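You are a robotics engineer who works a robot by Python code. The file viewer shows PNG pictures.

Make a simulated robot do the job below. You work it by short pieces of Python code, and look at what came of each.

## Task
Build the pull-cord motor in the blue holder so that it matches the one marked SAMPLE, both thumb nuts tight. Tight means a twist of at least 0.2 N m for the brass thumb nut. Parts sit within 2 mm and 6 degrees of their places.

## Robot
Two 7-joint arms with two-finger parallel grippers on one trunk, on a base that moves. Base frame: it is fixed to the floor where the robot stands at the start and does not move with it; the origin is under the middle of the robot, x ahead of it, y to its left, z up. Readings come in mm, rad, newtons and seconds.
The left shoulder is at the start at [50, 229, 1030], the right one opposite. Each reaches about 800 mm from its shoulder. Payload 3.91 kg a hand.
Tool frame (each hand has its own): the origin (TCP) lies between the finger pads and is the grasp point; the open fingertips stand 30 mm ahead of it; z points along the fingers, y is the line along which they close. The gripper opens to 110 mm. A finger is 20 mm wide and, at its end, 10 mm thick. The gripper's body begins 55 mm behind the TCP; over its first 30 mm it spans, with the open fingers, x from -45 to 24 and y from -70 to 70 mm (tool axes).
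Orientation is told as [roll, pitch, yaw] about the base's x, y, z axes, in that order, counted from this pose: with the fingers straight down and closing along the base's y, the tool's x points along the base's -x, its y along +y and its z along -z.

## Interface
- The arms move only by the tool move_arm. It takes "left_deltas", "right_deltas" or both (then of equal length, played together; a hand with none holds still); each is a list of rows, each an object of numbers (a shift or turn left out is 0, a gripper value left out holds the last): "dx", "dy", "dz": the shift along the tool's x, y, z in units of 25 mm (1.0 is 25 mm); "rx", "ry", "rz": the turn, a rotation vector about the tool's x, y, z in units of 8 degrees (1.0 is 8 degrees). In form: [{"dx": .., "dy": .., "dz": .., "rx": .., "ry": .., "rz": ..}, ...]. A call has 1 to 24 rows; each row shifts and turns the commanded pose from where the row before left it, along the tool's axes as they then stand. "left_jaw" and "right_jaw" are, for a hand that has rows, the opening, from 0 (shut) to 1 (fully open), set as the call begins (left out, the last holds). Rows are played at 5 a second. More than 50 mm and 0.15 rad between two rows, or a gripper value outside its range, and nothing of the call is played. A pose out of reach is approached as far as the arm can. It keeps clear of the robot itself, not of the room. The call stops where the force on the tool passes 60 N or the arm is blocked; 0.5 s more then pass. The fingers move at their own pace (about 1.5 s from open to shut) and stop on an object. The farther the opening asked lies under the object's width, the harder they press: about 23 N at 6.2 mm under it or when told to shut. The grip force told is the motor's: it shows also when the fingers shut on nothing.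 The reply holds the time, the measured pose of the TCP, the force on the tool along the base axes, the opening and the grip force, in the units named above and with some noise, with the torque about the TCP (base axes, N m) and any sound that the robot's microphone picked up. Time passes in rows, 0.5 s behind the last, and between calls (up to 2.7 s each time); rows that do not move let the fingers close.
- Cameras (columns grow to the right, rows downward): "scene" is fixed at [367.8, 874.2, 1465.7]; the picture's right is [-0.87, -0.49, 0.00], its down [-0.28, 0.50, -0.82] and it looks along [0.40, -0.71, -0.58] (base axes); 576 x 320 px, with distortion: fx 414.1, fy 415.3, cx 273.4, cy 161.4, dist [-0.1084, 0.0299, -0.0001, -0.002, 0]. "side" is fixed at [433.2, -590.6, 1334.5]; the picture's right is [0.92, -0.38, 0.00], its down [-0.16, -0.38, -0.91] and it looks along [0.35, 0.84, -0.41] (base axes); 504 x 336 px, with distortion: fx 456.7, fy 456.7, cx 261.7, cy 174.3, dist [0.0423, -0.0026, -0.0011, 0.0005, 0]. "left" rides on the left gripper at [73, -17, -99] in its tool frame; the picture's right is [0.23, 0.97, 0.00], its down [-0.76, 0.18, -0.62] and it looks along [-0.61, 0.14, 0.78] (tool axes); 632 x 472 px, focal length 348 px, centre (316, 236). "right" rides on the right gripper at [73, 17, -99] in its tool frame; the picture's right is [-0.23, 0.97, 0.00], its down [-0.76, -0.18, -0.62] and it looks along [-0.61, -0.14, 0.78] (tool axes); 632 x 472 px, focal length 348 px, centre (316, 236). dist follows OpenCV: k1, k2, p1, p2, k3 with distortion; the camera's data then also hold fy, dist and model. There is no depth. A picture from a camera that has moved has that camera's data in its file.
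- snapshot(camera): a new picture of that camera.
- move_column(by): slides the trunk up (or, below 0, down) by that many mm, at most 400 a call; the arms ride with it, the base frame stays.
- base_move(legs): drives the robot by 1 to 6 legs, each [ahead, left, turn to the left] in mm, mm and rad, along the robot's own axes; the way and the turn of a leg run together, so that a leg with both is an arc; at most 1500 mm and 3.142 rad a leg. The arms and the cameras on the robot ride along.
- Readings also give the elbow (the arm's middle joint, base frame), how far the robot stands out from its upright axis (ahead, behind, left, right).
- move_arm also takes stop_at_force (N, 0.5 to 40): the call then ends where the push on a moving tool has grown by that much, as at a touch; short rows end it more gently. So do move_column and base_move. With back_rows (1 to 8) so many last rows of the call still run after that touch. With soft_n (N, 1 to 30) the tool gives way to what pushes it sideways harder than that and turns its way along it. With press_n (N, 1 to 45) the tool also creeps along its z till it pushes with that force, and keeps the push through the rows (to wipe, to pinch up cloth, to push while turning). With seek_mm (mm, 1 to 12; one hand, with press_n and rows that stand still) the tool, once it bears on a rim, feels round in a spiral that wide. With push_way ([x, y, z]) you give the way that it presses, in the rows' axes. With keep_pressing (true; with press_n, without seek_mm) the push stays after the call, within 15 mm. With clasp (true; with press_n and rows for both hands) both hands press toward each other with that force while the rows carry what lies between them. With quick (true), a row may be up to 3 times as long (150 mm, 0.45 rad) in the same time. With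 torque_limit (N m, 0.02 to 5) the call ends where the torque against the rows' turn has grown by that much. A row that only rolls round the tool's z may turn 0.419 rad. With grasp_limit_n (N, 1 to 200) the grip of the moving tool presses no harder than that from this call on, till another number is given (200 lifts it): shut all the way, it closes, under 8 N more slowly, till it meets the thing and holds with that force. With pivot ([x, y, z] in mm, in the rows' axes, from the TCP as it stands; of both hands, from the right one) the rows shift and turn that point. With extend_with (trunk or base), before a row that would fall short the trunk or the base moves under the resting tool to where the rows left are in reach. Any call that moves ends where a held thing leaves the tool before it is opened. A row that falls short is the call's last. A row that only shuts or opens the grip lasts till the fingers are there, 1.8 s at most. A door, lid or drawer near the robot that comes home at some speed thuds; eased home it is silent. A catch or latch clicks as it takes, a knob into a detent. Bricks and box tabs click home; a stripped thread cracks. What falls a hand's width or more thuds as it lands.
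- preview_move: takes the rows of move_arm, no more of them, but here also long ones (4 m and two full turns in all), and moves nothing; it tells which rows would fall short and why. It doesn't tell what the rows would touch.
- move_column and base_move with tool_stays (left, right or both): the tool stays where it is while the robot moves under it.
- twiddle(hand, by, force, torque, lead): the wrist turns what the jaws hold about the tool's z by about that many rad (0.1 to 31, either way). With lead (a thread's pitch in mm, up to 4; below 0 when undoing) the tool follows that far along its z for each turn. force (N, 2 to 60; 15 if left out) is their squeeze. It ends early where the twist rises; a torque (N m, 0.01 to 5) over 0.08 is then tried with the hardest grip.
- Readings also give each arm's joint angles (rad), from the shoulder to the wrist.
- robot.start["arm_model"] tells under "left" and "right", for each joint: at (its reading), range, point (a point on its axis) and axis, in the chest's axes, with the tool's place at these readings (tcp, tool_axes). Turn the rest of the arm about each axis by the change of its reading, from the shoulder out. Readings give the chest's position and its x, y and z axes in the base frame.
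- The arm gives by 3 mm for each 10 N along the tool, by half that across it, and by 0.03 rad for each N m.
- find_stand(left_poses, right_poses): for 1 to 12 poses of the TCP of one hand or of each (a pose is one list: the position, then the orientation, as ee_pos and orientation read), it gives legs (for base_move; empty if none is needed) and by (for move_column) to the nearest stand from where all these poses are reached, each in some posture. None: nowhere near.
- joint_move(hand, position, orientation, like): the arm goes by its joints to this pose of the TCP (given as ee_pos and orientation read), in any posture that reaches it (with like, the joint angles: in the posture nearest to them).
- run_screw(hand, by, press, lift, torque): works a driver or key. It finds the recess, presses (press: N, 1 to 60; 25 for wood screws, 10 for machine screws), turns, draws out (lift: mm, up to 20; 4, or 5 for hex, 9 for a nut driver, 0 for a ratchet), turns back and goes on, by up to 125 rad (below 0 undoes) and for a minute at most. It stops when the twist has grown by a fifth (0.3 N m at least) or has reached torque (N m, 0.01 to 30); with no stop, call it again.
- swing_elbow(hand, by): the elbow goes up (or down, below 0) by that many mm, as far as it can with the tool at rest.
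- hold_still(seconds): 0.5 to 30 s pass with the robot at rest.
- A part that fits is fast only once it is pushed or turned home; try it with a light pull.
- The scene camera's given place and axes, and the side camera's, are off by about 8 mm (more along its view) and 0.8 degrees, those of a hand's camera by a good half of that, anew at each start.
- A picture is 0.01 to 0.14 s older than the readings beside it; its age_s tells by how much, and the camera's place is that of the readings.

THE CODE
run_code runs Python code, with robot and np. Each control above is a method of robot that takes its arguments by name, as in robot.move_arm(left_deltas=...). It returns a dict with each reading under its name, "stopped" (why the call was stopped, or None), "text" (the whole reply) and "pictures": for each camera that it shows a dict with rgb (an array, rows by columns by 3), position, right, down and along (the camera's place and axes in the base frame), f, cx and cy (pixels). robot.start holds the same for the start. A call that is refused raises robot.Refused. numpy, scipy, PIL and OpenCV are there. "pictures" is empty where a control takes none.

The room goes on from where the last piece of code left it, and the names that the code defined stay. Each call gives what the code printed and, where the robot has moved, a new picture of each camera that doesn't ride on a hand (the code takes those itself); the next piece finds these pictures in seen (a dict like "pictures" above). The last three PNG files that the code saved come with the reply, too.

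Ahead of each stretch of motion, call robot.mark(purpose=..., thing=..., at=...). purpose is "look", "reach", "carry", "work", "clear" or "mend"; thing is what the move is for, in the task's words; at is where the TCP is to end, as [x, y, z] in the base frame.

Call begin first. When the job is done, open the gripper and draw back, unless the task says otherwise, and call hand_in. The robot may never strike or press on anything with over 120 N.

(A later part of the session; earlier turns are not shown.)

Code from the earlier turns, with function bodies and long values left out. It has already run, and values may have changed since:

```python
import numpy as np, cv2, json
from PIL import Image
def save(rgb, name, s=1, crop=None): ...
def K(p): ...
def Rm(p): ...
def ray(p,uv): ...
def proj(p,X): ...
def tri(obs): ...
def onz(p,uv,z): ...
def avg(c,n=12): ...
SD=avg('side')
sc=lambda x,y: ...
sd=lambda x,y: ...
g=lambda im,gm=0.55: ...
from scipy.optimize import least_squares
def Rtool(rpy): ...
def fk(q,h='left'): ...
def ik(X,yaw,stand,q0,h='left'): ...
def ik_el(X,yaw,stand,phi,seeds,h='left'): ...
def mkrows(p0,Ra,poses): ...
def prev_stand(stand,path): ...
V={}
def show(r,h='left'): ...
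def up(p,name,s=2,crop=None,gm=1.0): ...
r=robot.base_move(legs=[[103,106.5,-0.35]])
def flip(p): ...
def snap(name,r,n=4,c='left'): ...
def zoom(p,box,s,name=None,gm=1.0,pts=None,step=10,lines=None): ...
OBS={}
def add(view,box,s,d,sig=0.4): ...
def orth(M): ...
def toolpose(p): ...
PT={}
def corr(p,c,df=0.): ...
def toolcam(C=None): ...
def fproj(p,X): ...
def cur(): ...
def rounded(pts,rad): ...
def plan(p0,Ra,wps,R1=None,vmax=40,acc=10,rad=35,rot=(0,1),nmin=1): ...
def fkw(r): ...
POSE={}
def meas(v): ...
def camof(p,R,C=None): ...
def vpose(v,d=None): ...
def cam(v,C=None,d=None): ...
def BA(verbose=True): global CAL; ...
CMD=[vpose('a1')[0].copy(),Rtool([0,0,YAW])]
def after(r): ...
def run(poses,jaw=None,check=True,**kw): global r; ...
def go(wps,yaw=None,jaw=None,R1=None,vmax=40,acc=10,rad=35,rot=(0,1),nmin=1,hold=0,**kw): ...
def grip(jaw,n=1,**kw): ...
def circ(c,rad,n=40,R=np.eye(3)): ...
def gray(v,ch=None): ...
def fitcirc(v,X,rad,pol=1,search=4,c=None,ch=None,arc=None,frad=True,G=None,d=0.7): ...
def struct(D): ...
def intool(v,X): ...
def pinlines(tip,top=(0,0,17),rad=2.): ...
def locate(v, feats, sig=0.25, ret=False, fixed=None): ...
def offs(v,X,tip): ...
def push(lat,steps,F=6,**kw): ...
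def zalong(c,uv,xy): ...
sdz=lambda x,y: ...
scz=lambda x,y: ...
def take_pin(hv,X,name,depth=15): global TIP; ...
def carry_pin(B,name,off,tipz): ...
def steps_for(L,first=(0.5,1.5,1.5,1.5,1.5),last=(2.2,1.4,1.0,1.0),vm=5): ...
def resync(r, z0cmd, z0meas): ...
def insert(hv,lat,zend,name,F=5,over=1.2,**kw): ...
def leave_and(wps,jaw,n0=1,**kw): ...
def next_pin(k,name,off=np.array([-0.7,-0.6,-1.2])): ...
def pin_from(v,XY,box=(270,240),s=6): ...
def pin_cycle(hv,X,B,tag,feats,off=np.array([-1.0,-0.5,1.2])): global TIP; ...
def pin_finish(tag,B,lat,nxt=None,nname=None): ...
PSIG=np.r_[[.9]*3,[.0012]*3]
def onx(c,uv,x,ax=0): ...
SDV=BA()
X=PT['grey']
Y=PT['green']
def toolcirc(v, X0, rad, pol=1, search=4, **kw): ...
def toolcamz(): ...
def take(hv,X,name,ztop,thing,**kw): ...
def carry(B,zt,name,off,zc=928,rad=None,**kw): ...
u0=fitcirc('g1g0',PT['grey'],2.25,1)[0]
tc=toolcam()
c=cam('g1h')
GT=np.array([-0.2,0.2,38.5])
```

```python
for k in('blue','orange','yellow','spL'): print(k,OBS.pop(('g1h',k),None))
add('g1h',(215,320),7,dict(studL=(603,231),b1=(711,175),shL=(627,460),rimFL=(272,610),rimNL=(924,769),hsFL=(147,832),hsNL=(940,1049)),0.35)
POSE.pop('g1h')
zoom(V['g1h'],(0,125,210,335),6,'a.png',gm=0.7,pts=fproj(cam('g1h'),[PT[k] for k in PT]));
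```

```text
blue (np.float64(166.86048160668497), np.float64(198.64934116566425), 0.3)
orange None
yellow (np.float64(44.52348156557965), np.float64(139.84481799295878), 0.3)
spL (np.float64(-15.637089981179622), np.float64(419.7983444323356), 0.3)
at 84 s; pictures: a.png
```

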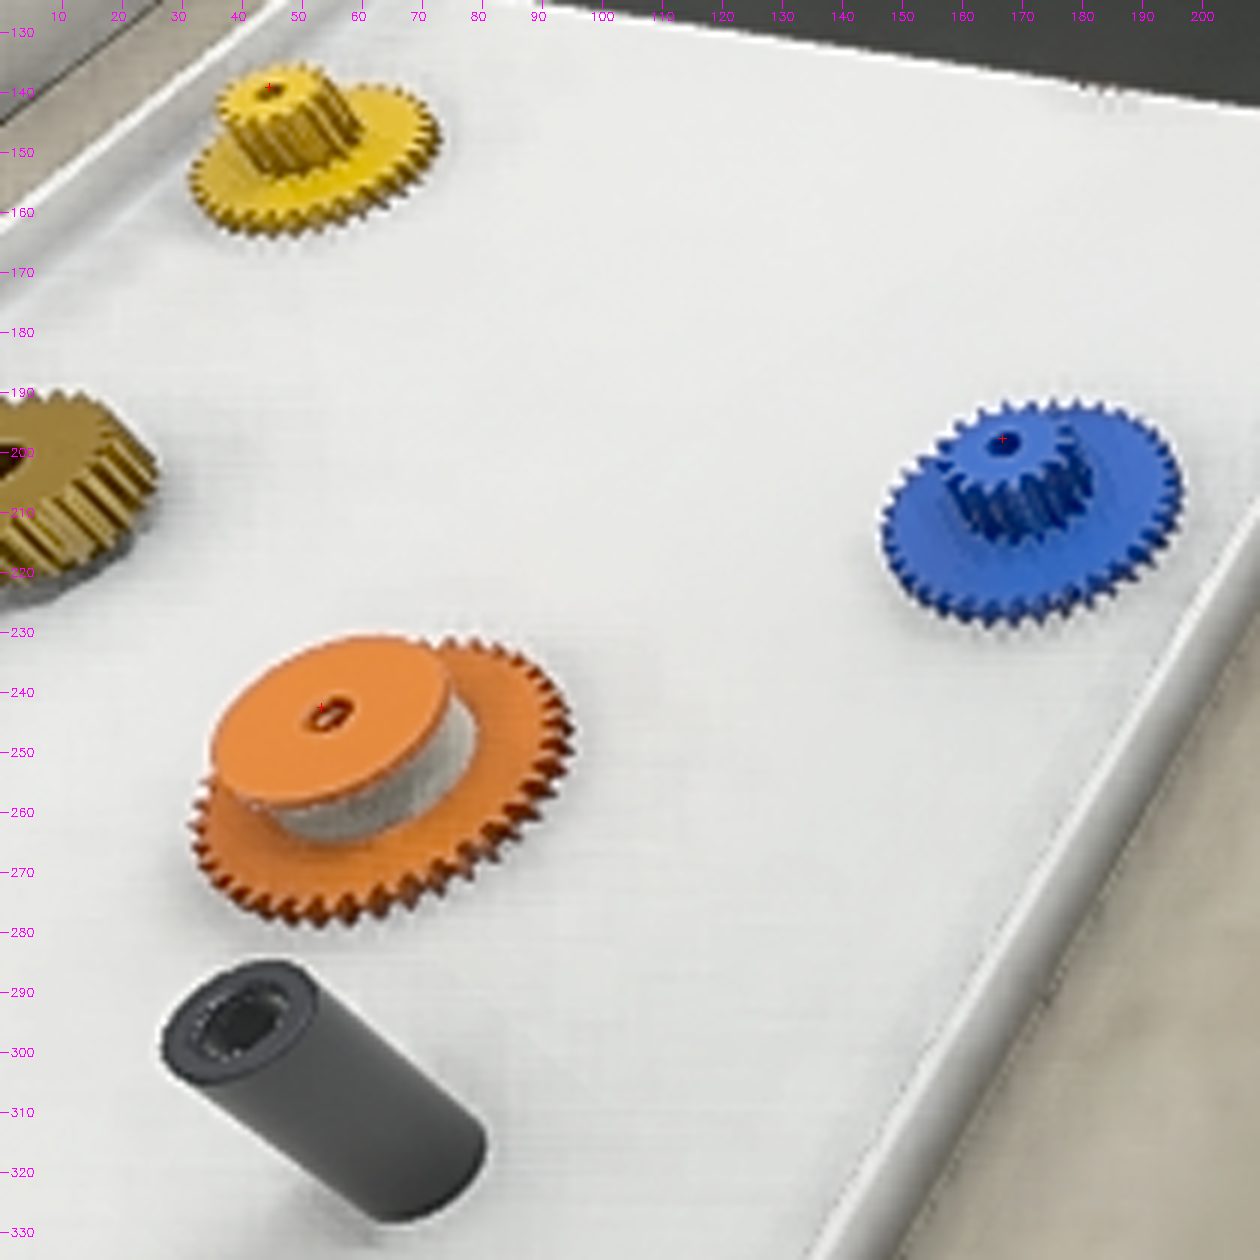

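```python
add('g1h',(0,125),6,dict(yellow=(269,91),blue=(1003,443),orange=(329,713)),0.35)
print('spacer now',onz(cam('g1h'),(240.5/6-.5,125+1022.5/6-.5),834.2),'was',PT['spL'])
SDn=avg('side',12)
Image.fromarray(np.vstack([zoom(SD,(170,150,460,300),4.5),zoom(SDn,(170,150,460,300),4.5)])).save('a.png')
SDV=BA()
print(offs('g1h',[*PT['b1'][:2],864.3],GT))
for k in ['studL']+['b%d'%i for i in range(1,7)]+['studR','blue','orange','yellow']: print(k,PT[k],SDV[k])
```

```text
spacer now [839.13 238.42 834.2 ] was [817.63 294.9  833.95]
he [-0.97  0.41  3.92] [-0.95  1.38 -0.45] sd [0.2  0.65 0.87] [1.47 1.23 1.1 ] fg [ 9.78 29.6   0.84] df -0.04 camtool [ 71.55 -15.78 -95.98]
d2 rms 0.25 worst rsF 0.5 [-0.5  -1.29  0.43 -0.37 -0.1  -0.65]
d1 rms 0.23 worst b5 0.43 [-0.81  0.1   0.38 -0.06 -0.03  0.27]
SC rms 0.34 worst hsFL 0.71 
SD rms 0.43 worst hsFL 0.97 
a0 rms 0.38 worst rimFL 1.06 [-0.14 -0.02 -0.51 -0.38  0.66  0.42]
a1 rms 0.14 worst pb6 0.2 [ 0.21 -0.57 -0.04 -0.02 -0.16 -0.11]
a2 rms 0.08 worst rsN 0.09 [-0.12 -0.06  0.17  0.08 -0.   -0.46]
a3 rms 0.11 worst pb6 0.14 [-0.45 -0.53 -0.43  0.02  0.19 -0.05]
a4 rms 0.25 worst rimNL 0.52 [ 0.24 -0.48  0.15  0.74 -0.4   0.73]
a5 rms 0.11 worst b4 0.14 [ 0.64  0.09  0.12 -0.03 -0.08  0.  ]
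a6 rms 0.11 worst b2 0.16 [ 0.53 -0.97  0.09 -0.08 -0.02  0.07]
a7 rms 0.18 worst b4 0.25 [ 0.2   0.05 -0.4  -0.07 -0.04 -0.15]
a8 rms 0.10 worst b4 0.14 [-0.83  0.48 -0.3  -0.17  0.09  0.26]
a9 rms 0.10 worst pin5 0.15 [-0.02  0.   -0.4  -0.   -0.07  0.38]
p2g rms 0.08 worst w2 0.11 [ 0.06  0.54  0.27 -0.04  0.01  0.23]
p2h rms 0.24 worst b4 0.39 [-0.63 -0.16  0.67  0.1   0.14  0.28]
p2i rms 0.13 worst b2 0.17 [-0.02 -0.05 -0.13  0.01 -0.02 -0.08]
p3a rms 0.02 worst pb6 0.02 [ 0.3  -0.46  0.01 -0.06 -0.04  0.02]
p3h rms 0.14 worst b1 0.16 [ 0.21  0.39 -0.16 -0.08 -0.02  0.06]
p4h rms 0.08 worst b2 0.1 [-0.12  0.83  0.03  0.08  0.02  0.02]
p5h rms 0.13 worst rimNL 0.17 [0.   1.88 0.17 0.06 0.05 0.19]
p6h rms 0.23 worst rimNL 0.38 [-0.39  0.28  0.16  0.24 -0.03 -0.41]
g1a rms 0.02 worst green 0.02 [-0.09 -0.27  0.19 -0.01 -0.03 -0.05]
p6r rms 0.20 worst b1 0.25 [ 0.66  0.86 -0.52  0.13 -0.   -0.15]
p6i rms 0.33 worst rimNL 0.42 [ 0.88 -0.21 -0.57 -0.48 -0.41 -0.2 ]
g1h rms 0.31 worst rimFL 0.67 [-0.01  0.03  0.69  0.43 -0.4  -0.77]
fing [ 0.19  0.54 -0.13 -0.43  0.05 -0.26  0.11  0.12  0.38  0.16 -0.25 -0.18 -0.54  0.58  0.12 -0.31]
[ 0.54  0.64 -6.39]
studL [685.63 244.02 871.29] [0.3  0.25 1.08]
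b1 [686.33 219.23 817.43] [0.3  0.25 1.09]
b2 [687.15 195.22 822.37] [0.31 0.25 1.08]
b3 [687.91 172.14 827.32] [0.31 0.25 1.09]
b4 [688.7  147.06 832.29] [0.33 0.26 1.09]
b5 [689.41 122.46 837.27] [0.35 0.3  1.1 ]
b6 [690.34  96.26 842.27] [0.37 0.33 1.12]
studR [691.23  67.48 871.3 ] [0.39 0.36 1.08]
blue [824.94 138.99 817.16] [0.74 0.63 1.36]
orange [876.36 197.51 817.55] [0.96 0.53 1.41]
yellow [968.26 101.65 817.15] [1.29 0.84 1.48]
at 84 s; pictures: a.png
```

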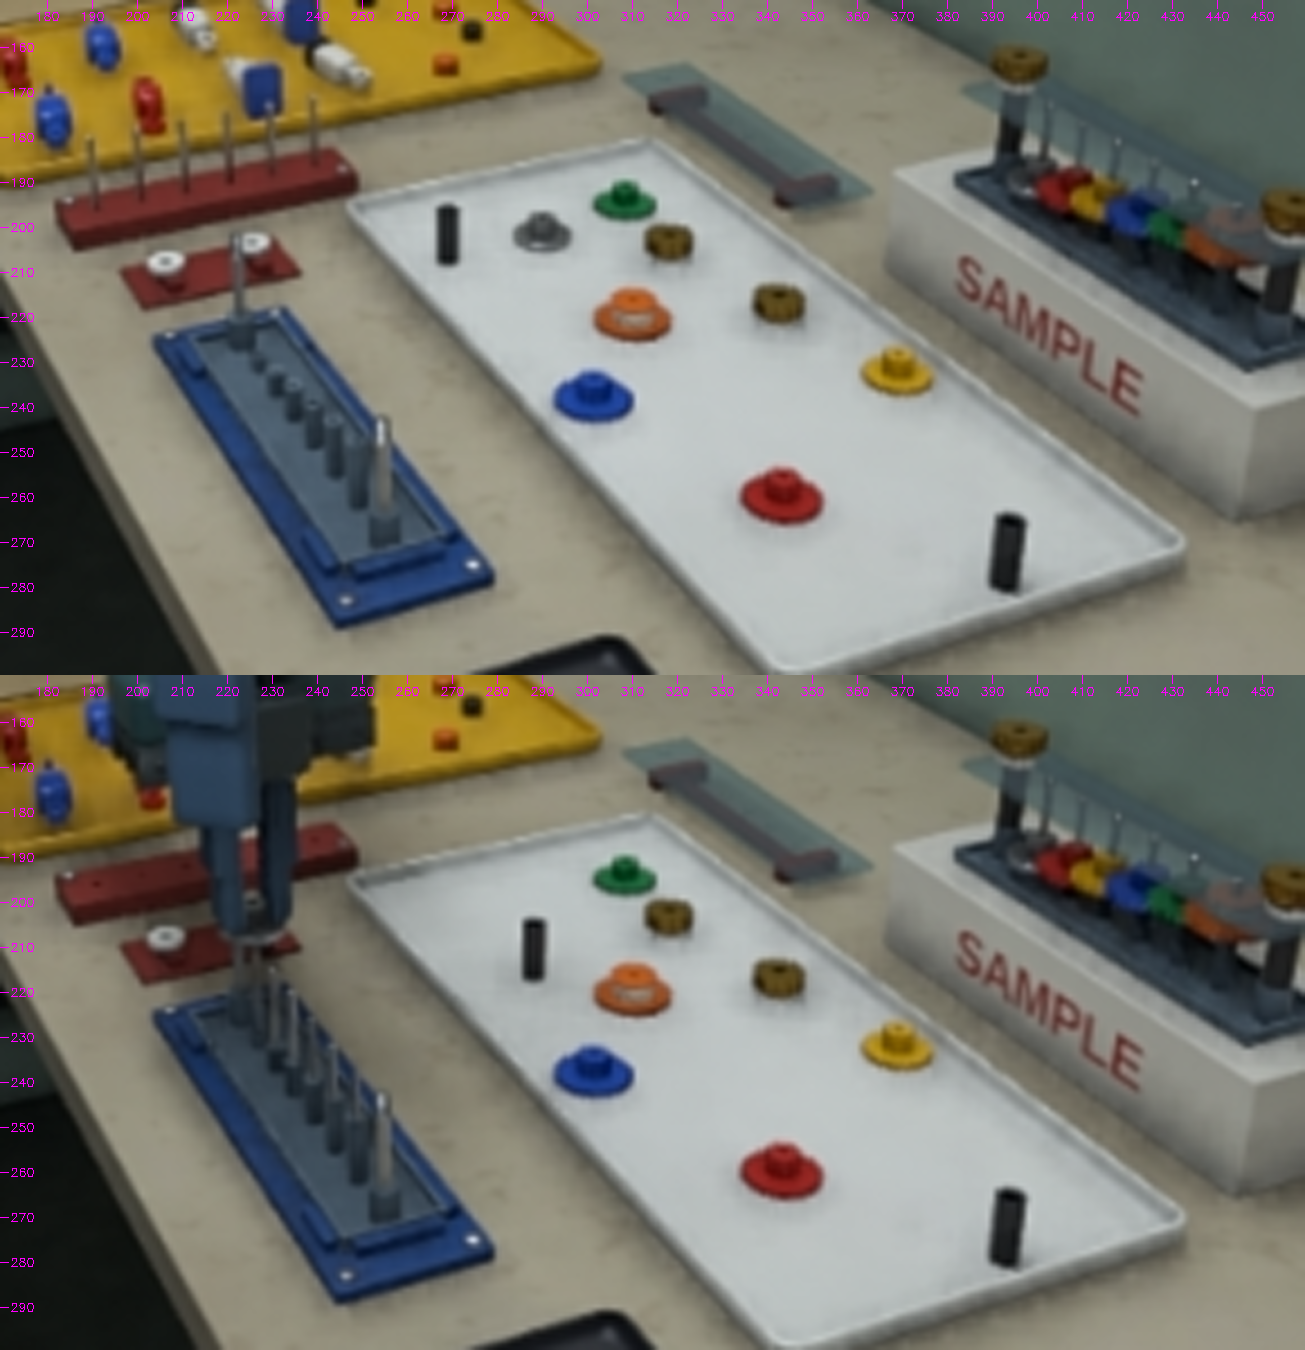

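```python
SPL=np.array([839.1,238.4,834.0])
robot.mark(purpose='work',thing='grey gear onto the first axle',at=[686.3,219.2,856])
zend=PT['b1'][2]+38.5
insert('g1h',[0.6,0.65],zend,'g1i',F=4,first=(0.8,2.2,2,1.5,1.5,1.5,2))
print('z',vpose('g1i')[0][2],'expected',zend)
zoom(V['g1i'],(215,220,415,420),6,'a.png',gm=0.6);
```

```text
t 88.5 stop None | pos [687.5  219.67 854.84] rpy [    2.96    -1.23 -1535.02] m-cmd [-0.65 -0.81  0.3 ] | F [0.0, -0.4, 1.2] M [-0.02, 0.01, 0.03] gap 12.2 gf 23.1
z 854.8376025156516 expected 855.9276897667615
at 88 s; pictures: scene, side, a.png
```

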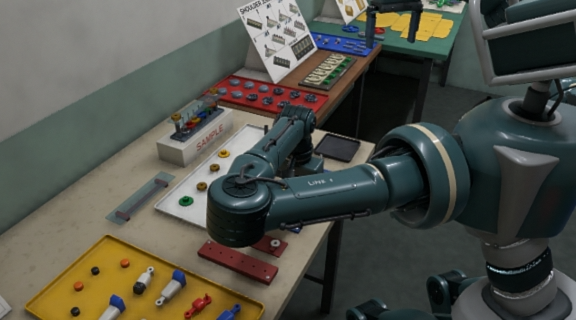

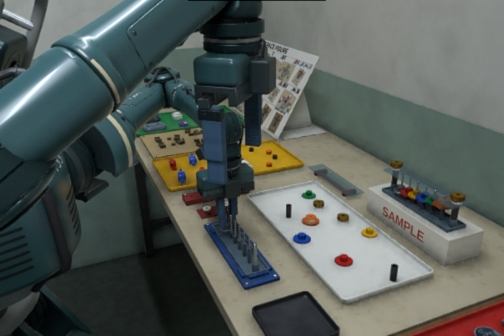

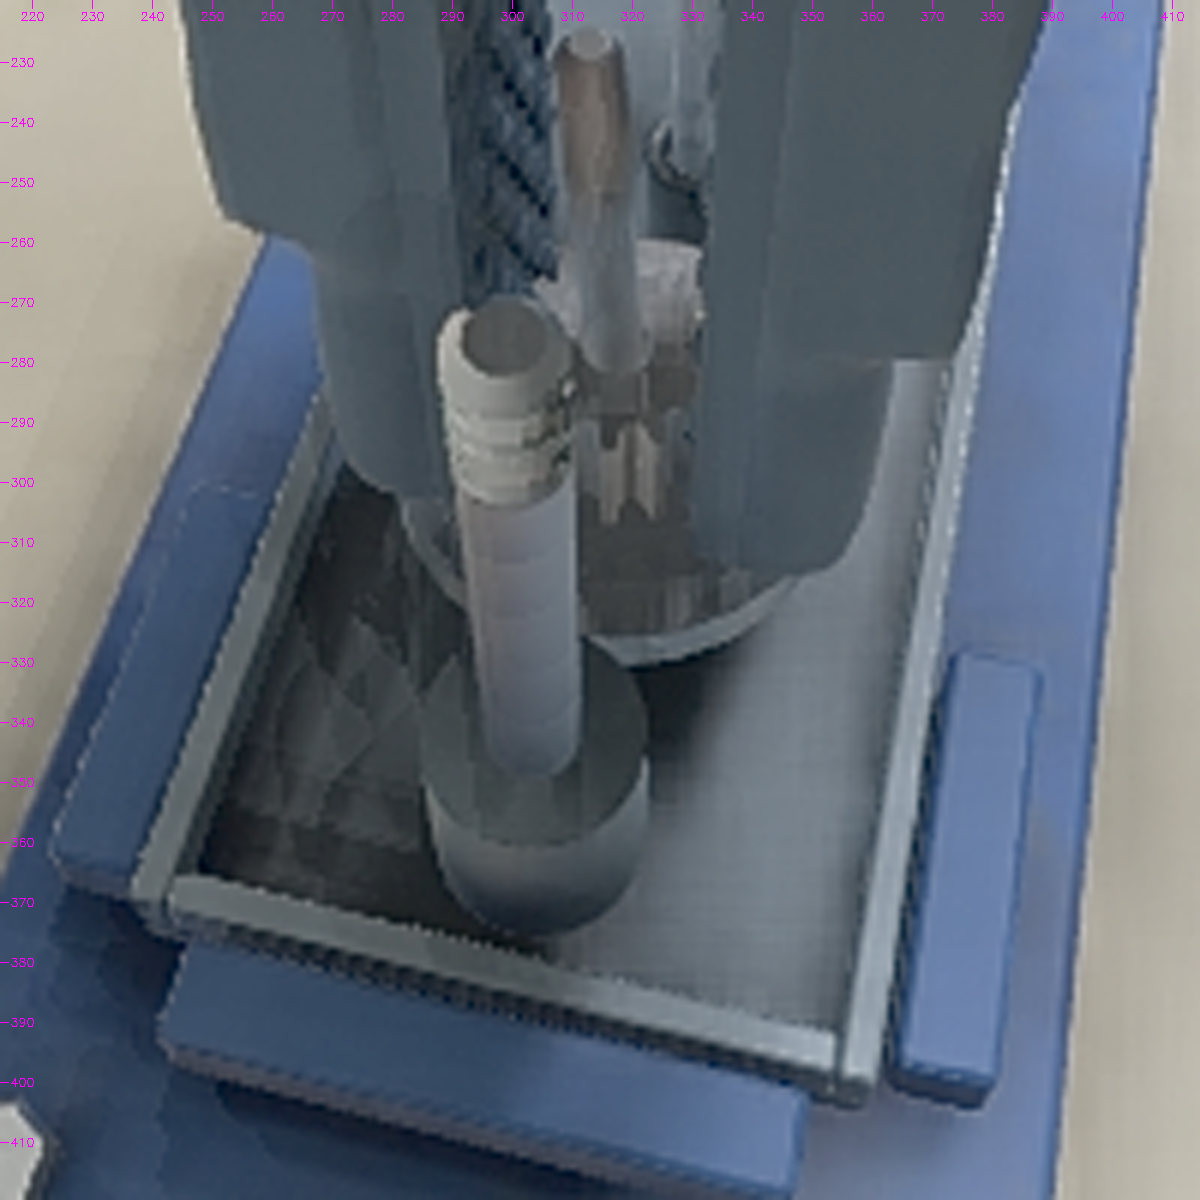

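```python
def locate_manual(v,box,s,d,sig=0.35):
    add(v,box,s,d,sig);ks=[k for (vv,k) in OBS if vv==v and k in PT and not k.startswith('ax')]
    X=np.array([PT[k] for k in ks]);U=np.array([OBS[(v,k)][:2] for k in ks])
    s_=least_squares(lambda dd:np.r_[((fproj(cam(v,None,dd),X)-U)/sig).ravel(),dd/PSIG],np.zeros(6),loss='soft_l1',f_scale=2,x_scale=PSIG);POSE[v]=s_.x
    print(v,'corr',POSE[v]*[1,1,1,1e3,1e3,1e3],dict(zip(ks,np.linalg.norm(fproj(cam(v),X)-U,axis=1).round(2).tolist())))
locate_manual('g1i',(215,220),6,dict(studL=(504,337),shL=(533,733),rimFL=(131,895),rimNL=(873,1085)))
print(vpose('g1i')[0],intool('g1i',PT['b1']))
top=onz(cam('g1i'),(215+590.5/6-.5,220+44.5/6-.5),864.2);print('pin top',top,top-PT['b1'])
u,rr,s=toolcirc('g1i',[0,0,32],16.2,-1,arc=[(-50,10)],frad=False);print(u)
```

```text
g1i corr [-0.82 -0.25 -0.65 -0.48  0.65  1.03] {'studL': 0.32, 'shL': 0.58, 'rimFL': 1.38, 'rimNL': 0.65}
[686.69 219.41 854.19] [-0.1  -0.45 36.76]
pin top [688.09 220.85 864.2 ] [ 1.77  1.62 46.77]
[316.59 293.84]
at 88 s; pictures: none, as the robot has not moved
```

```python
def next_gear(k,name,prev,off=np.array([-0.8,-1.0,-0.3]),jaw=26,zc=912):
    c=CMD[0].copy()
    robot.mark(purpose='clear',thing=prev+', seated',at=[float(c[0]),float(c[1]),zc]);grip(jaw);snap(name+'r',r)
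    X=PT[k];robot.mark(purpose='reach',thing=k+' gear',at=[X[0],X[1],X[2]+22.5])
    t=X+[0,0,30+8]-off
    go([[c[0],c[1],zc+12],[t[0],t[1],zc+12],t],rad=[22,55],vmax=45,acc=10,hold=1)
    snap(name,r)
    u,rr,s=fitcirc(name,X,2.25,1,search=6);Y=onz(cam(name),u,817.2);print(k,'hole',u,round(rr,2),round(s,1),Y,'in tool',intool(name,Y))
    OBS[(name,k)]=(u[0],u[1],0.25)
    zoom(V[name],(160,170,480,400),4,'a.png',lines=[fproj(cam(name),circ(Y,7.7)),fproj(cam(name),circ(Y-[0,0,10],18))])
    zoom(V[name+'r'],(260,190,380,370),5,'b.png',gm=0.6)
    return Y
print('red check',fproj(cam('SD'),PT['red']))
Y=next_gear('red','g2a','grey gear')
```

```text
red check [[343.5  255.19]]
t 89.0 stop None | pos [687.5  219.66 854.84] rpy [    2.96    -1.27 -1535.09] m-cmd [-0.66 -0.81  0.3 ] | F [-0.8, 0.4, -0.7] M [0.01, -0.01, -0.01] gap 25.9 gf 0.1
t 91.9 stop None | pos [863.43  34.86 858.39] rpy [    2.52    -0.73 -1535.4 ] m-cmd [-1.15 -1.59  2.6 ] | F [-0.4, 0.1, -0.5] M [-0.02, -0.01, -0.03] gap 25.9 gf 0.1
red hole [316.84 302.91] 2.15 5.0 [863.56  36.2  817.2 ] in tool [ 1.37  0.07 41.19]
at 92 s; pictures: scene, side, a.png, b.png
```

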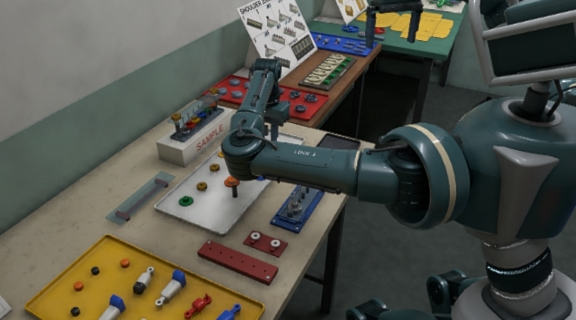

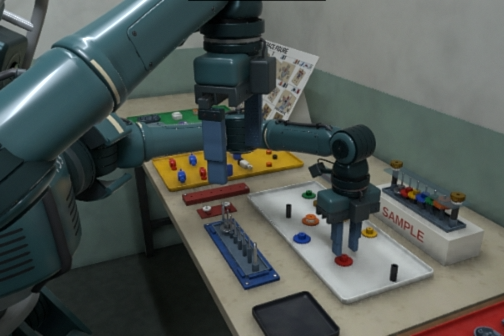

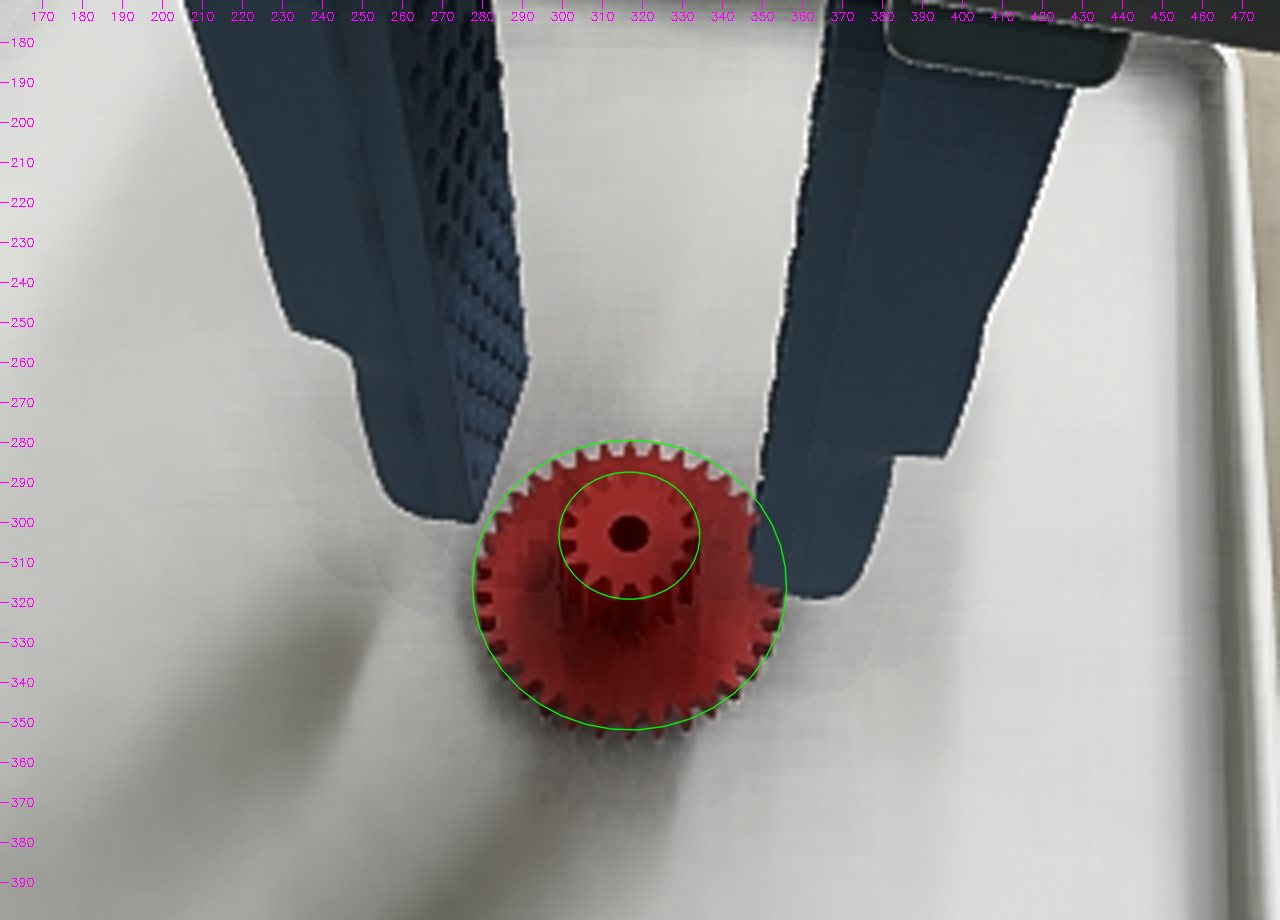

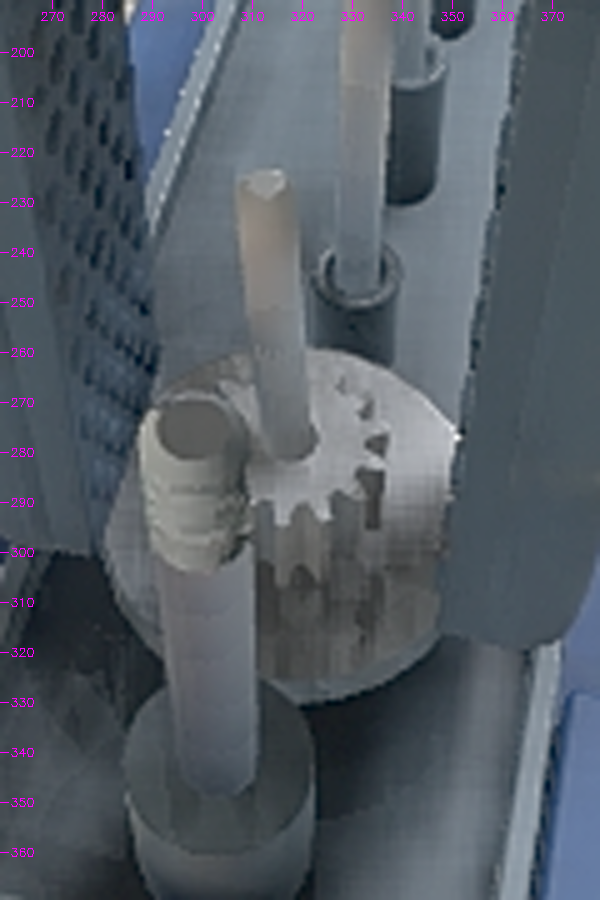

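```python
def gear_cycle(hv,Y,B,tag,thing,off,rh=2.25):
    global GT
    take(hv,Y,tag+'g',22.5,thing)
    zt=(intool(tag+'g0',Y)[2]+intool(tag+'g',Y)[2])/2
    robot.mark(purpose='carry',thing=thing+' to its axle',at=[PT[B][0],PT[B][1],PT[B][2]+37.5])
    carry(PT[B],864.3+zt+15+5.5,tag+'h',off)
    tc=toolcam()
    for v in(tag+'g0',tag+'g',tag+'h'):
        u,rr,s=toolcirc(v,[0,0,zt],rh);H=onz(tc,u,zt);print(v,u,round(rr,2),round(s,1),H)
    GT=H+[0,0,15]
    c=cam(tag+'h')
    zoom(V[tag+'h'],(215,255,385,472),6,'a.png',gm=0.6,pts=fproj(c,[PT[k] for k in PT if not k.startswith('ax')]+[[*PT['b%d'%i][:2],864.2] for i in range(1,7)]),lines=[fproj(c,circ(PT[B],4)),fproj(tc,circ(H,2.2))])
    print('offs (readings only)',offs(tag+'h',[*PT[B][:2],864.3],GT))
gear_cycle('g2a',Y,'b2','g2','red gear',np.array([-1.6,-0.9,0.2]))
```

```text
t 93.0 stop None | pos [863.34  36.5  838.66] rpy [    2.56    -0.95 -1534.64] m-cmd [-1.31 -1.3   1.56] | F [0.2, -0.2, 0.7] M [-0.03, 0.0, -0.02] gap 25.9 gf 0.1
t 93.8 stop None | pos [863.37  36.6  838.67] rpy [    2.74    -1.01 -1534.55] m-cmd [-1.28 -1.21  1.57] | F [0.3, 0.0, -0.5] M [0.0, -0.03, 0.01] gap 12.1 gf 23.1
t 96.6 stop None | pos [687.66 195.16 905.92] rpy [    3.       0.67 -1534.93] m-cmd [-1.09 -0.96 -0.14] | F [-0.3, 0.5, 0.5] M [0.0, 0.0, -0.02] gap 12.1 gf 23.0
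g2g0 [318.1  275.64] 2.18 5.1 [-0.31 -0.01 21.46]
g2g [317.93 274.38] 2.21 3.1 [-0.86  0.18 21.46]
g2h [317.88 274.28] 2.19 2.3 [-0.9   0.21 21.46]
offs (readings only) [-0.86  0.93 -5.16]
at 97 s; pictures: scene, side, a.png
```

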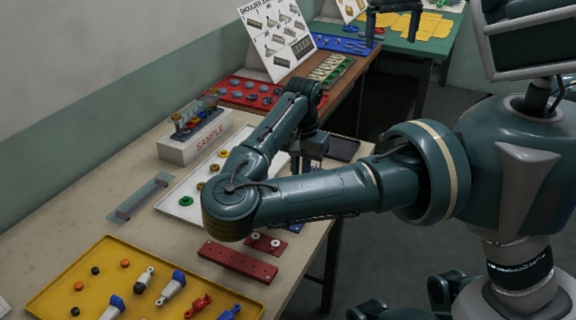

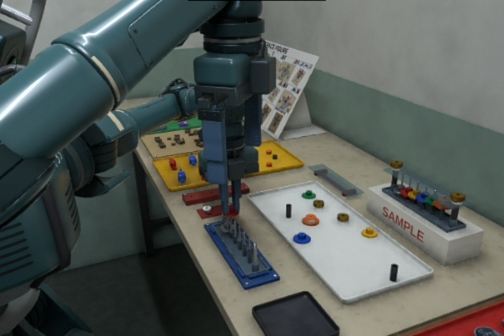

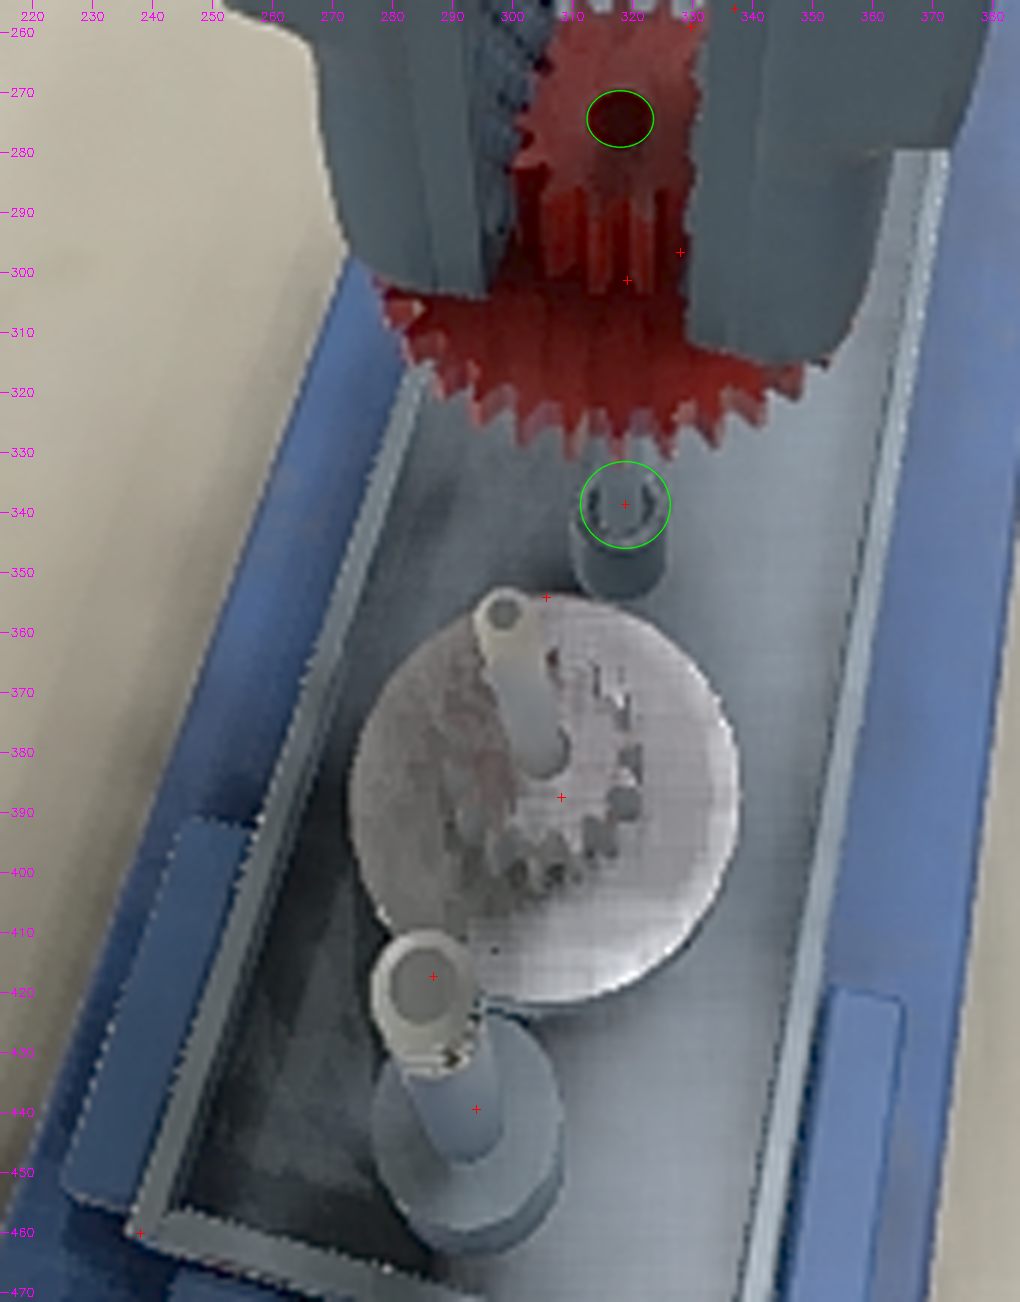

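```python
locate_manual('g2h',(215,255),6,dict(studL=(424,986),b2=(621,507),shL=(466,1115),rimFL=(125,1232)))
print(offs('g2h',[*PT['b2'][:2],864.3],GT))
add('g2h',(215,255),6,dict(ax1b=(505,612)));add('g1i',(215,220),6,dict(ax1b=(590,44)))
top=onz(cam('g2h'),OBS[('g2h','ax1b')][:2],864.2);print('pin1 top',top-PT['b1'],tri([(cam(v),OBS[(v,'ax1b')][:2]) for v in('g1i','g2h')]))
# lean of the axles as seen from the front before the gears went on
for v in('p6r','p6i'):
    print(v,[(onz(cam(v),OBS[(v,'ax%d'%i)][:2],864.2)-PT['b%d'%i])[:2] for i in range(1,5) if (v,'ax%d'%i) in OBS])
```

```text
g2h corr [-0.36 -0.6  -0.35  0.46  1.06  0.99] {'studL': 0.59, 'b2': 0.42, 'shL': 0.25, 'rimFL': 1.31}
[-0.47  1.51 -4.81]
pin1 top [ 1.88  1.23 46.77] (array([688.31, 220.19, 863.38]), [0.02, 0.02])
p6r [array([-0.1 , -0.21]), array([-0.63, -0.09]), array([-0.54,  0.24]), array([-0.49,  0.54])]
p6i [array([-0.4 , -0.11]), array([-0.7,  0.2]), array([-0.57,  0.61])]
at 97 s; pictures: none, as the robot has not moved
```

```python
def gear_put(tag,B,lat,thing):
    zend=PT[B][2]+GT[2]
    robot.mark(purpose='work',thing=thing+' onto its axle',at=[PT[B][0],PT[B][1],zend])
    insert(tag+'h',lat,zend,tag+'i',F=4,first=(0.6,1.8,1.8,1.5,1.5,1.5,2),last=(3,2.2,1.8,1.5,1.2,1.0))
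    print('z',vpose(tag+'i')[0][2],'expected',zend)
    c=cam(tag+'i')
    zoom(V[tag+'i'],(215,190,415,440),5,'a.png',gm=0.6,pts=fproj(c,[PT['studL'],PT['shL']]+[[*PT['b%d'%i][:2],863.5] for i in range(1,7)]))
gear_put('g2','b2',[-0.5,1.4],'red gear')
```

```text
t 100.9 stop None | pos [687.46 196.   859.24] rpy [    1.95    -0.88 -1534.87] m-cmd [-0.79 -1.52  1.12] | F [1.2, -0.2, 1.3] M [-0.01, 0.02, 0.0] gap 12.1 gf 23.1
z 859.2439824152871 expected 858.8297292377442
at 101 s; pictures: scene, side, a.png
```

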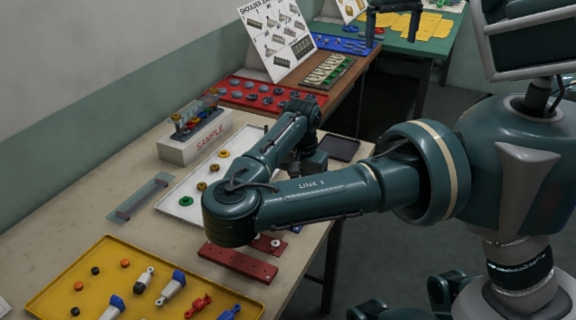

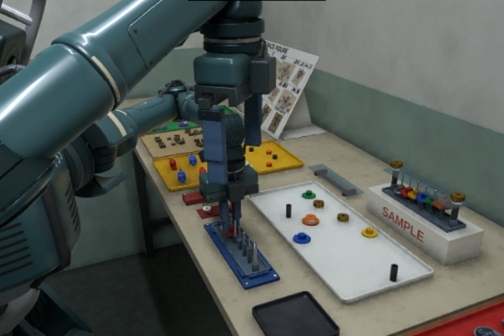

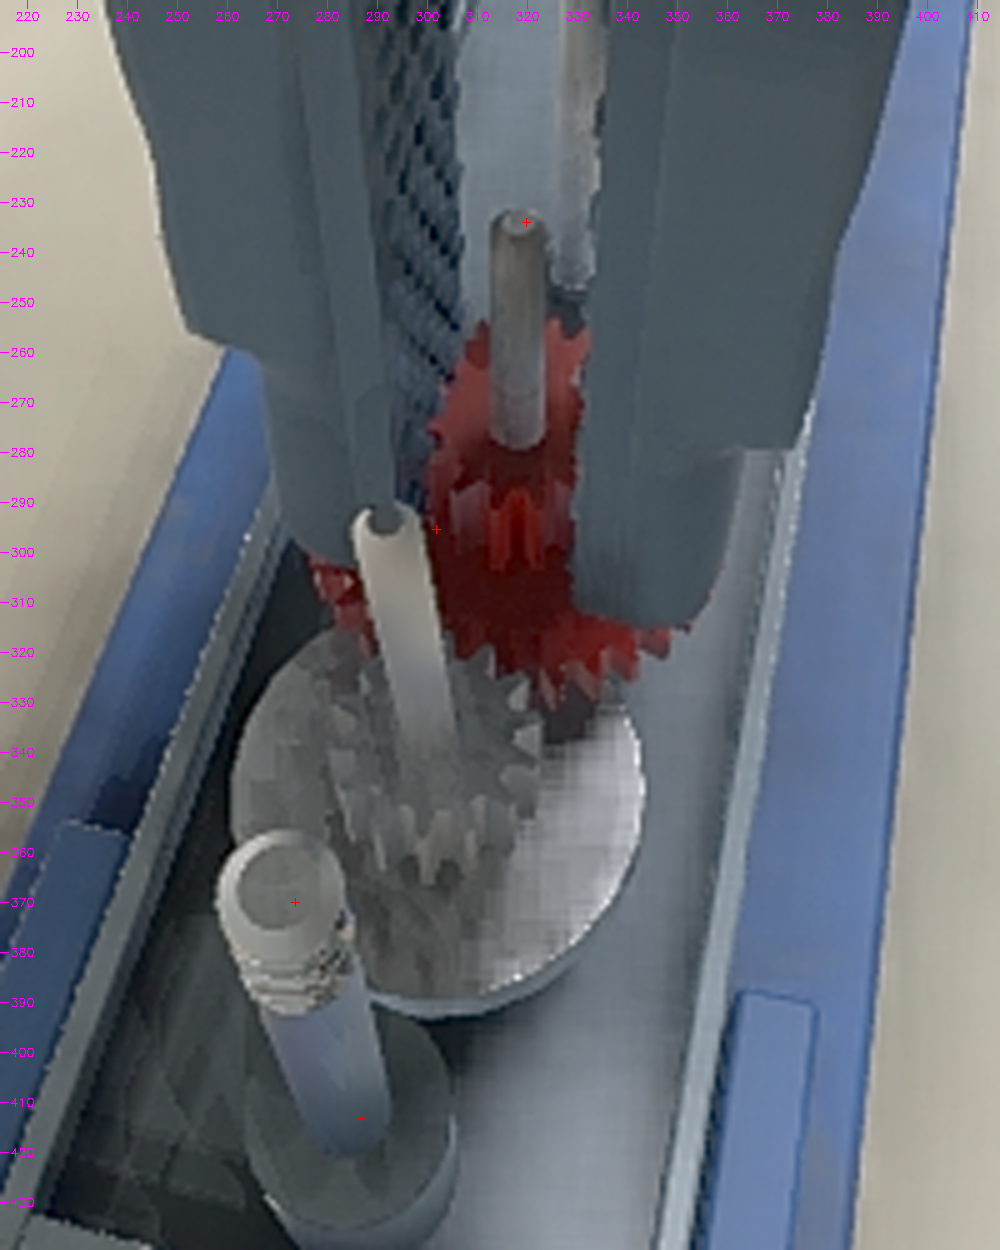

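```python
cs,cd=cam('SC'),cam('SD')
print('sample plate near corner',onz(cd,sdz(75,240),913),'far',onz(cd,sdz(1300,705),913))
SDn=avg('side',6);u=fproj(cd,PT['yellow'])[0];print(u,SDn['rgb'][int(u[1])+3,int(u[0])])
Y=next_gear('yellow','g3a','red gear',off=np.array([-1.2,-1.3,1.8]))
save(V['g3a']['rgb'],'c.png',1.5)
```

```text
sample plate near corner [1042.19  169.92  913.  ] far [1097.6   -27.62  913.  ]
[369.14 227.93] [145 109  11]
t 101.5 stop None | pos [687.39 196.01 858.84] rpy [    3.24    -0.81 -1534.91] m-cmd [-0.86 -1.51  0.72] | F [-0.4, 0.8, 1.8] M [-0.01, 0.01, -0.02] gap 25.6 gf 0.1
t 104.7 stop None | pos [967.51 101.2  854.06] rpy [    3.7     -0.95 -1534.52] m-cmd [-1.95 -1.75  0.71] | F [0.4, -0.2, -0.4] M [-0.02, 0.0, 0.0] gap 26.1 gf 0.0
yellow hole [316.89 298.25] 2.2 4.6 [967.64 102.6  817.2 ] in tool [ 1.43  0.04 36.86]
at 105 s; pictures: scene, side, a.png, b.png, c.png
```

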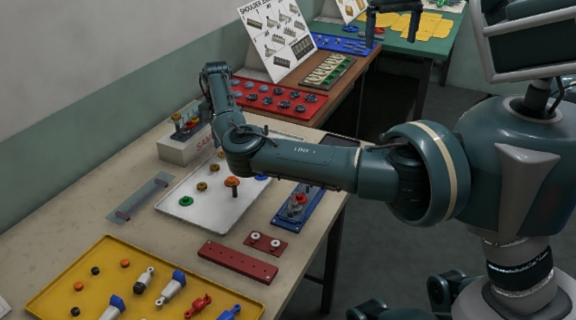

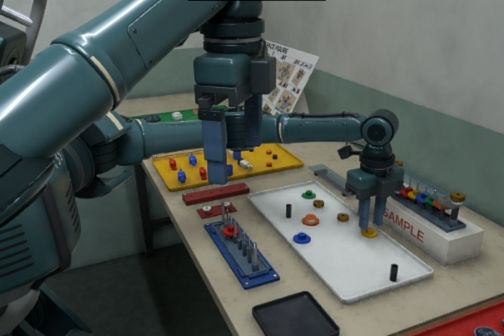

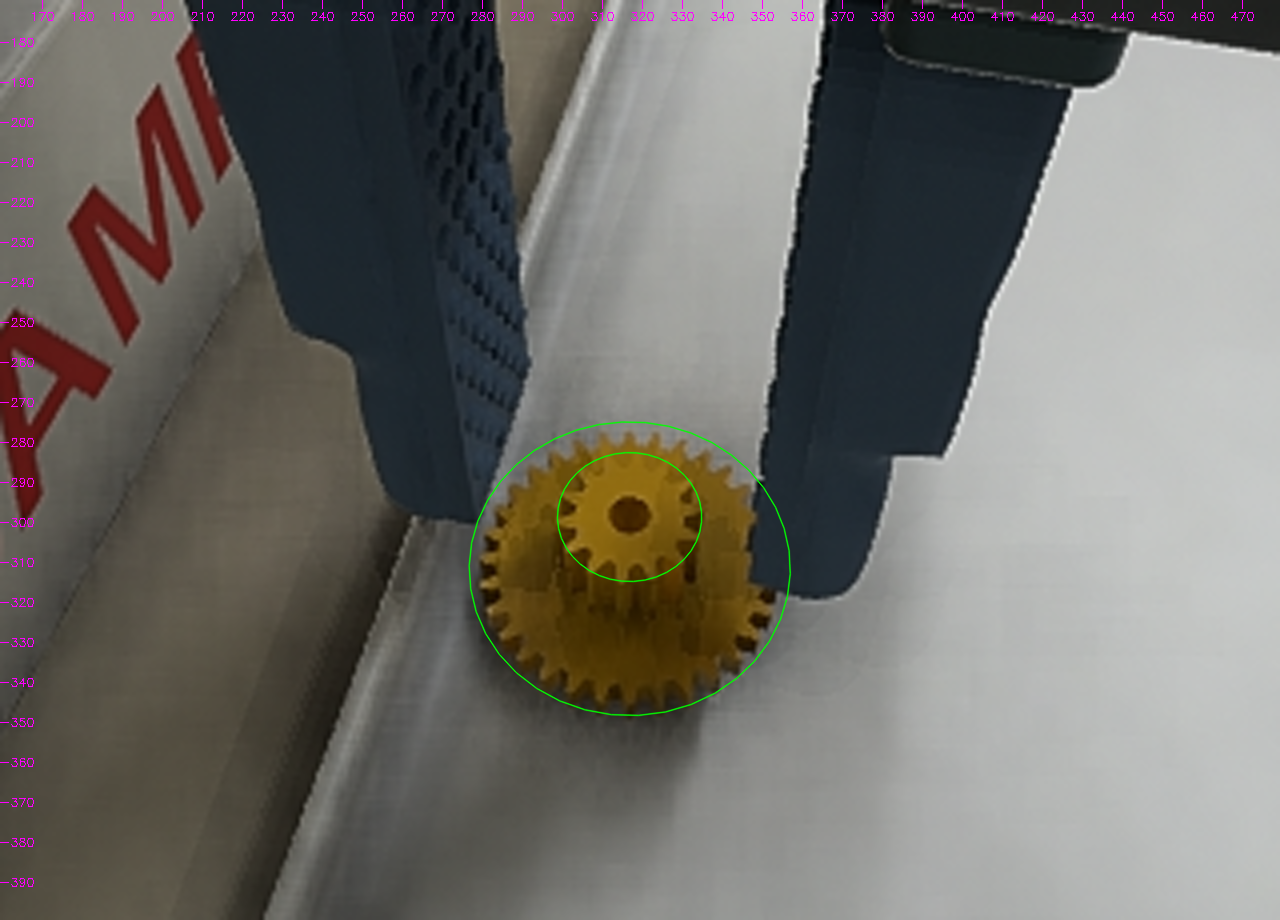

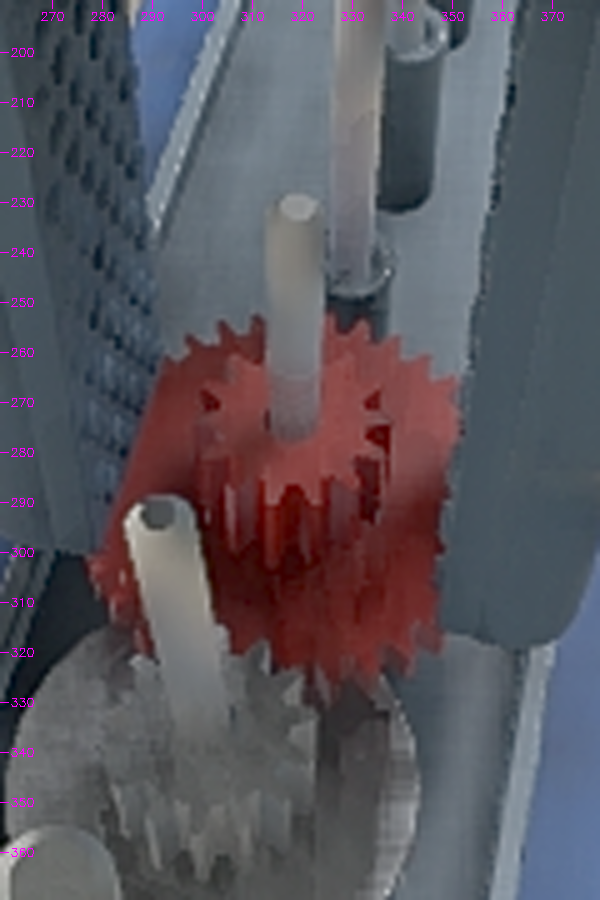

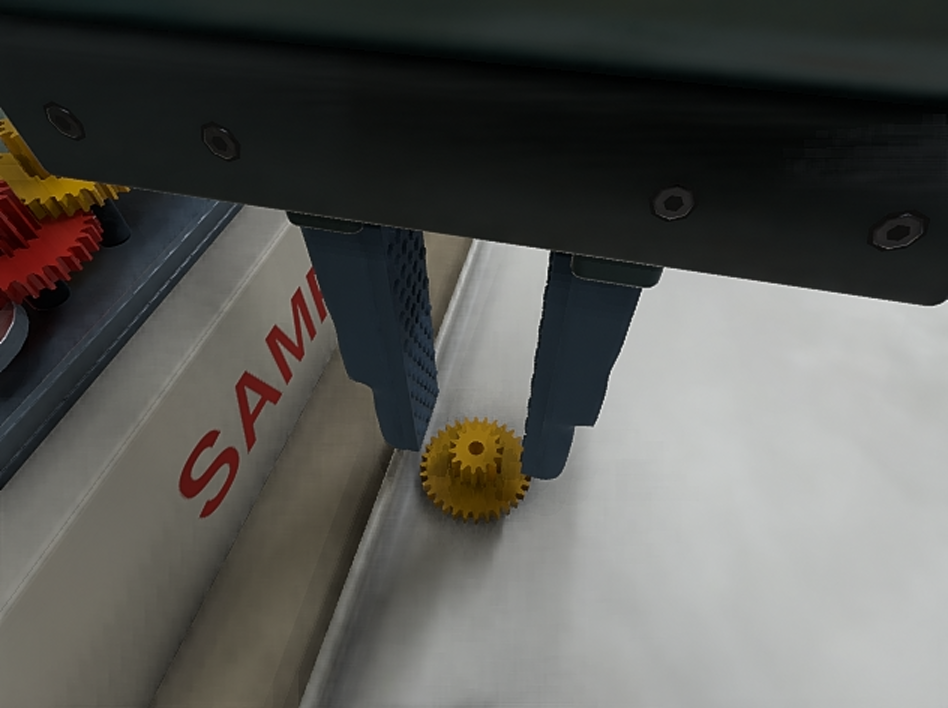

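```python
print('rim',onz(cam('g3a'),(261,301),808),onz(cam('g3a'),(261,301),804))
def take(hv,X,name,ztop,thing,jaw=None,**kw):
    d=offs(hv,X,np.array([0,0,ztop]))
    go([CMD[0]+d],acc=6,jaw=jaw)
    snap(name+'0',r)
    grip(0,**kw);snap(name,r)
def gear_cycle(hv,Y,B,tag,thing,off,rh=2.25,jaw=None,ztop=22.5,gh=15):
    global GT
    take(hv,Y,tag+'g',ztop,thing,jaw)
    zt=(intool(tag+'g0',Y)[2]+intool(tag+'g',Y)[2]+ztop)/3
    robot.mark(purpose='carry',thing=thing+' to its axle',at=[PT[B][0],PT[B][1],PT[B][2]+37.5])
    carry(PT[B],863.6+zt+gh+6,tag+'h',off)
    tc=toolcam()
    for v in(tag+'g0',tag+'g',tag+'h'):
        u,rr,s=toolcirc(v,[0,0,zt],rh);H=onz(tc,u,zt);print(v,u,round(rr,2),round(s,1),H)
    GT=H+[0,0,gh]
    c=cam(tag+'h')
    zoom(V[tag+'h'],(215,255,385,472),6,'a.png',gm=0.6,pts=fproj(c,[PT[k] for k in PT if not k.startswith('ax')]+[[*PT['b%d'%i][:2],863.6] for i in range(1,7)]),lines=[fproj(c,circ(PT[B],4)),fproj(tc,circ(H,2.2))])
    print('offs (readings only)',offs(tag+'h',[*PT[B][:2],863.6],GT))
gear_cycle('g3a',Y,'b3','g3','yellow gear',np.array([-1.2,-1.5,0.0]),jaw=20,ztop=23)
```

```text
rim [993.12 105.72 808.  ] [994.37 103.85 804.  ]
t 105.6 stop None | pos [968.52 102.43 840.51] rpy [    4.79    -0.67 -1534.49] m-cmd [-0.98 -1.93  1.02] | F [-0.3, 0.5, 0.1] M [0.0, -0.01, 0.0] gap 19.7 gf 0.0
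t 106.1 stop None | pos [968.6  102.63 840.52] rpy [    4.91    -0.71 -1534.33] m-cmd [-0.91 -1.73  1.03] | F [-0.4, 0.3, 0.1] M [-0.03, 0.03, 0.03] gap 11.6 gf 22.5
t 109.0 stop None | pos [687.81 173.25 908.7 ] rpy [    3.36    -0.91 -1534.81] m-cmd [-1.3  -0.39  0.9 ] | F [-0.3, 0.9, 0.1] M [-0.01, -0.06, 0.03] gap 11.5 gf 22.9
g3g0 [318.21 277.89] 2.16 4.3 [-0.36 -0.06 23.21]
g3g [317.86 276.23] 1.95 2.2 [-1.08  0.25 23.21]
g3h [318.05 276.56] 2.15 2.7 [-0.95  0.14 23.21]
offs (readings only) [-0.21 -0.14 -6.9 ]
at 109 s; pictures: scene, side, a.png
```

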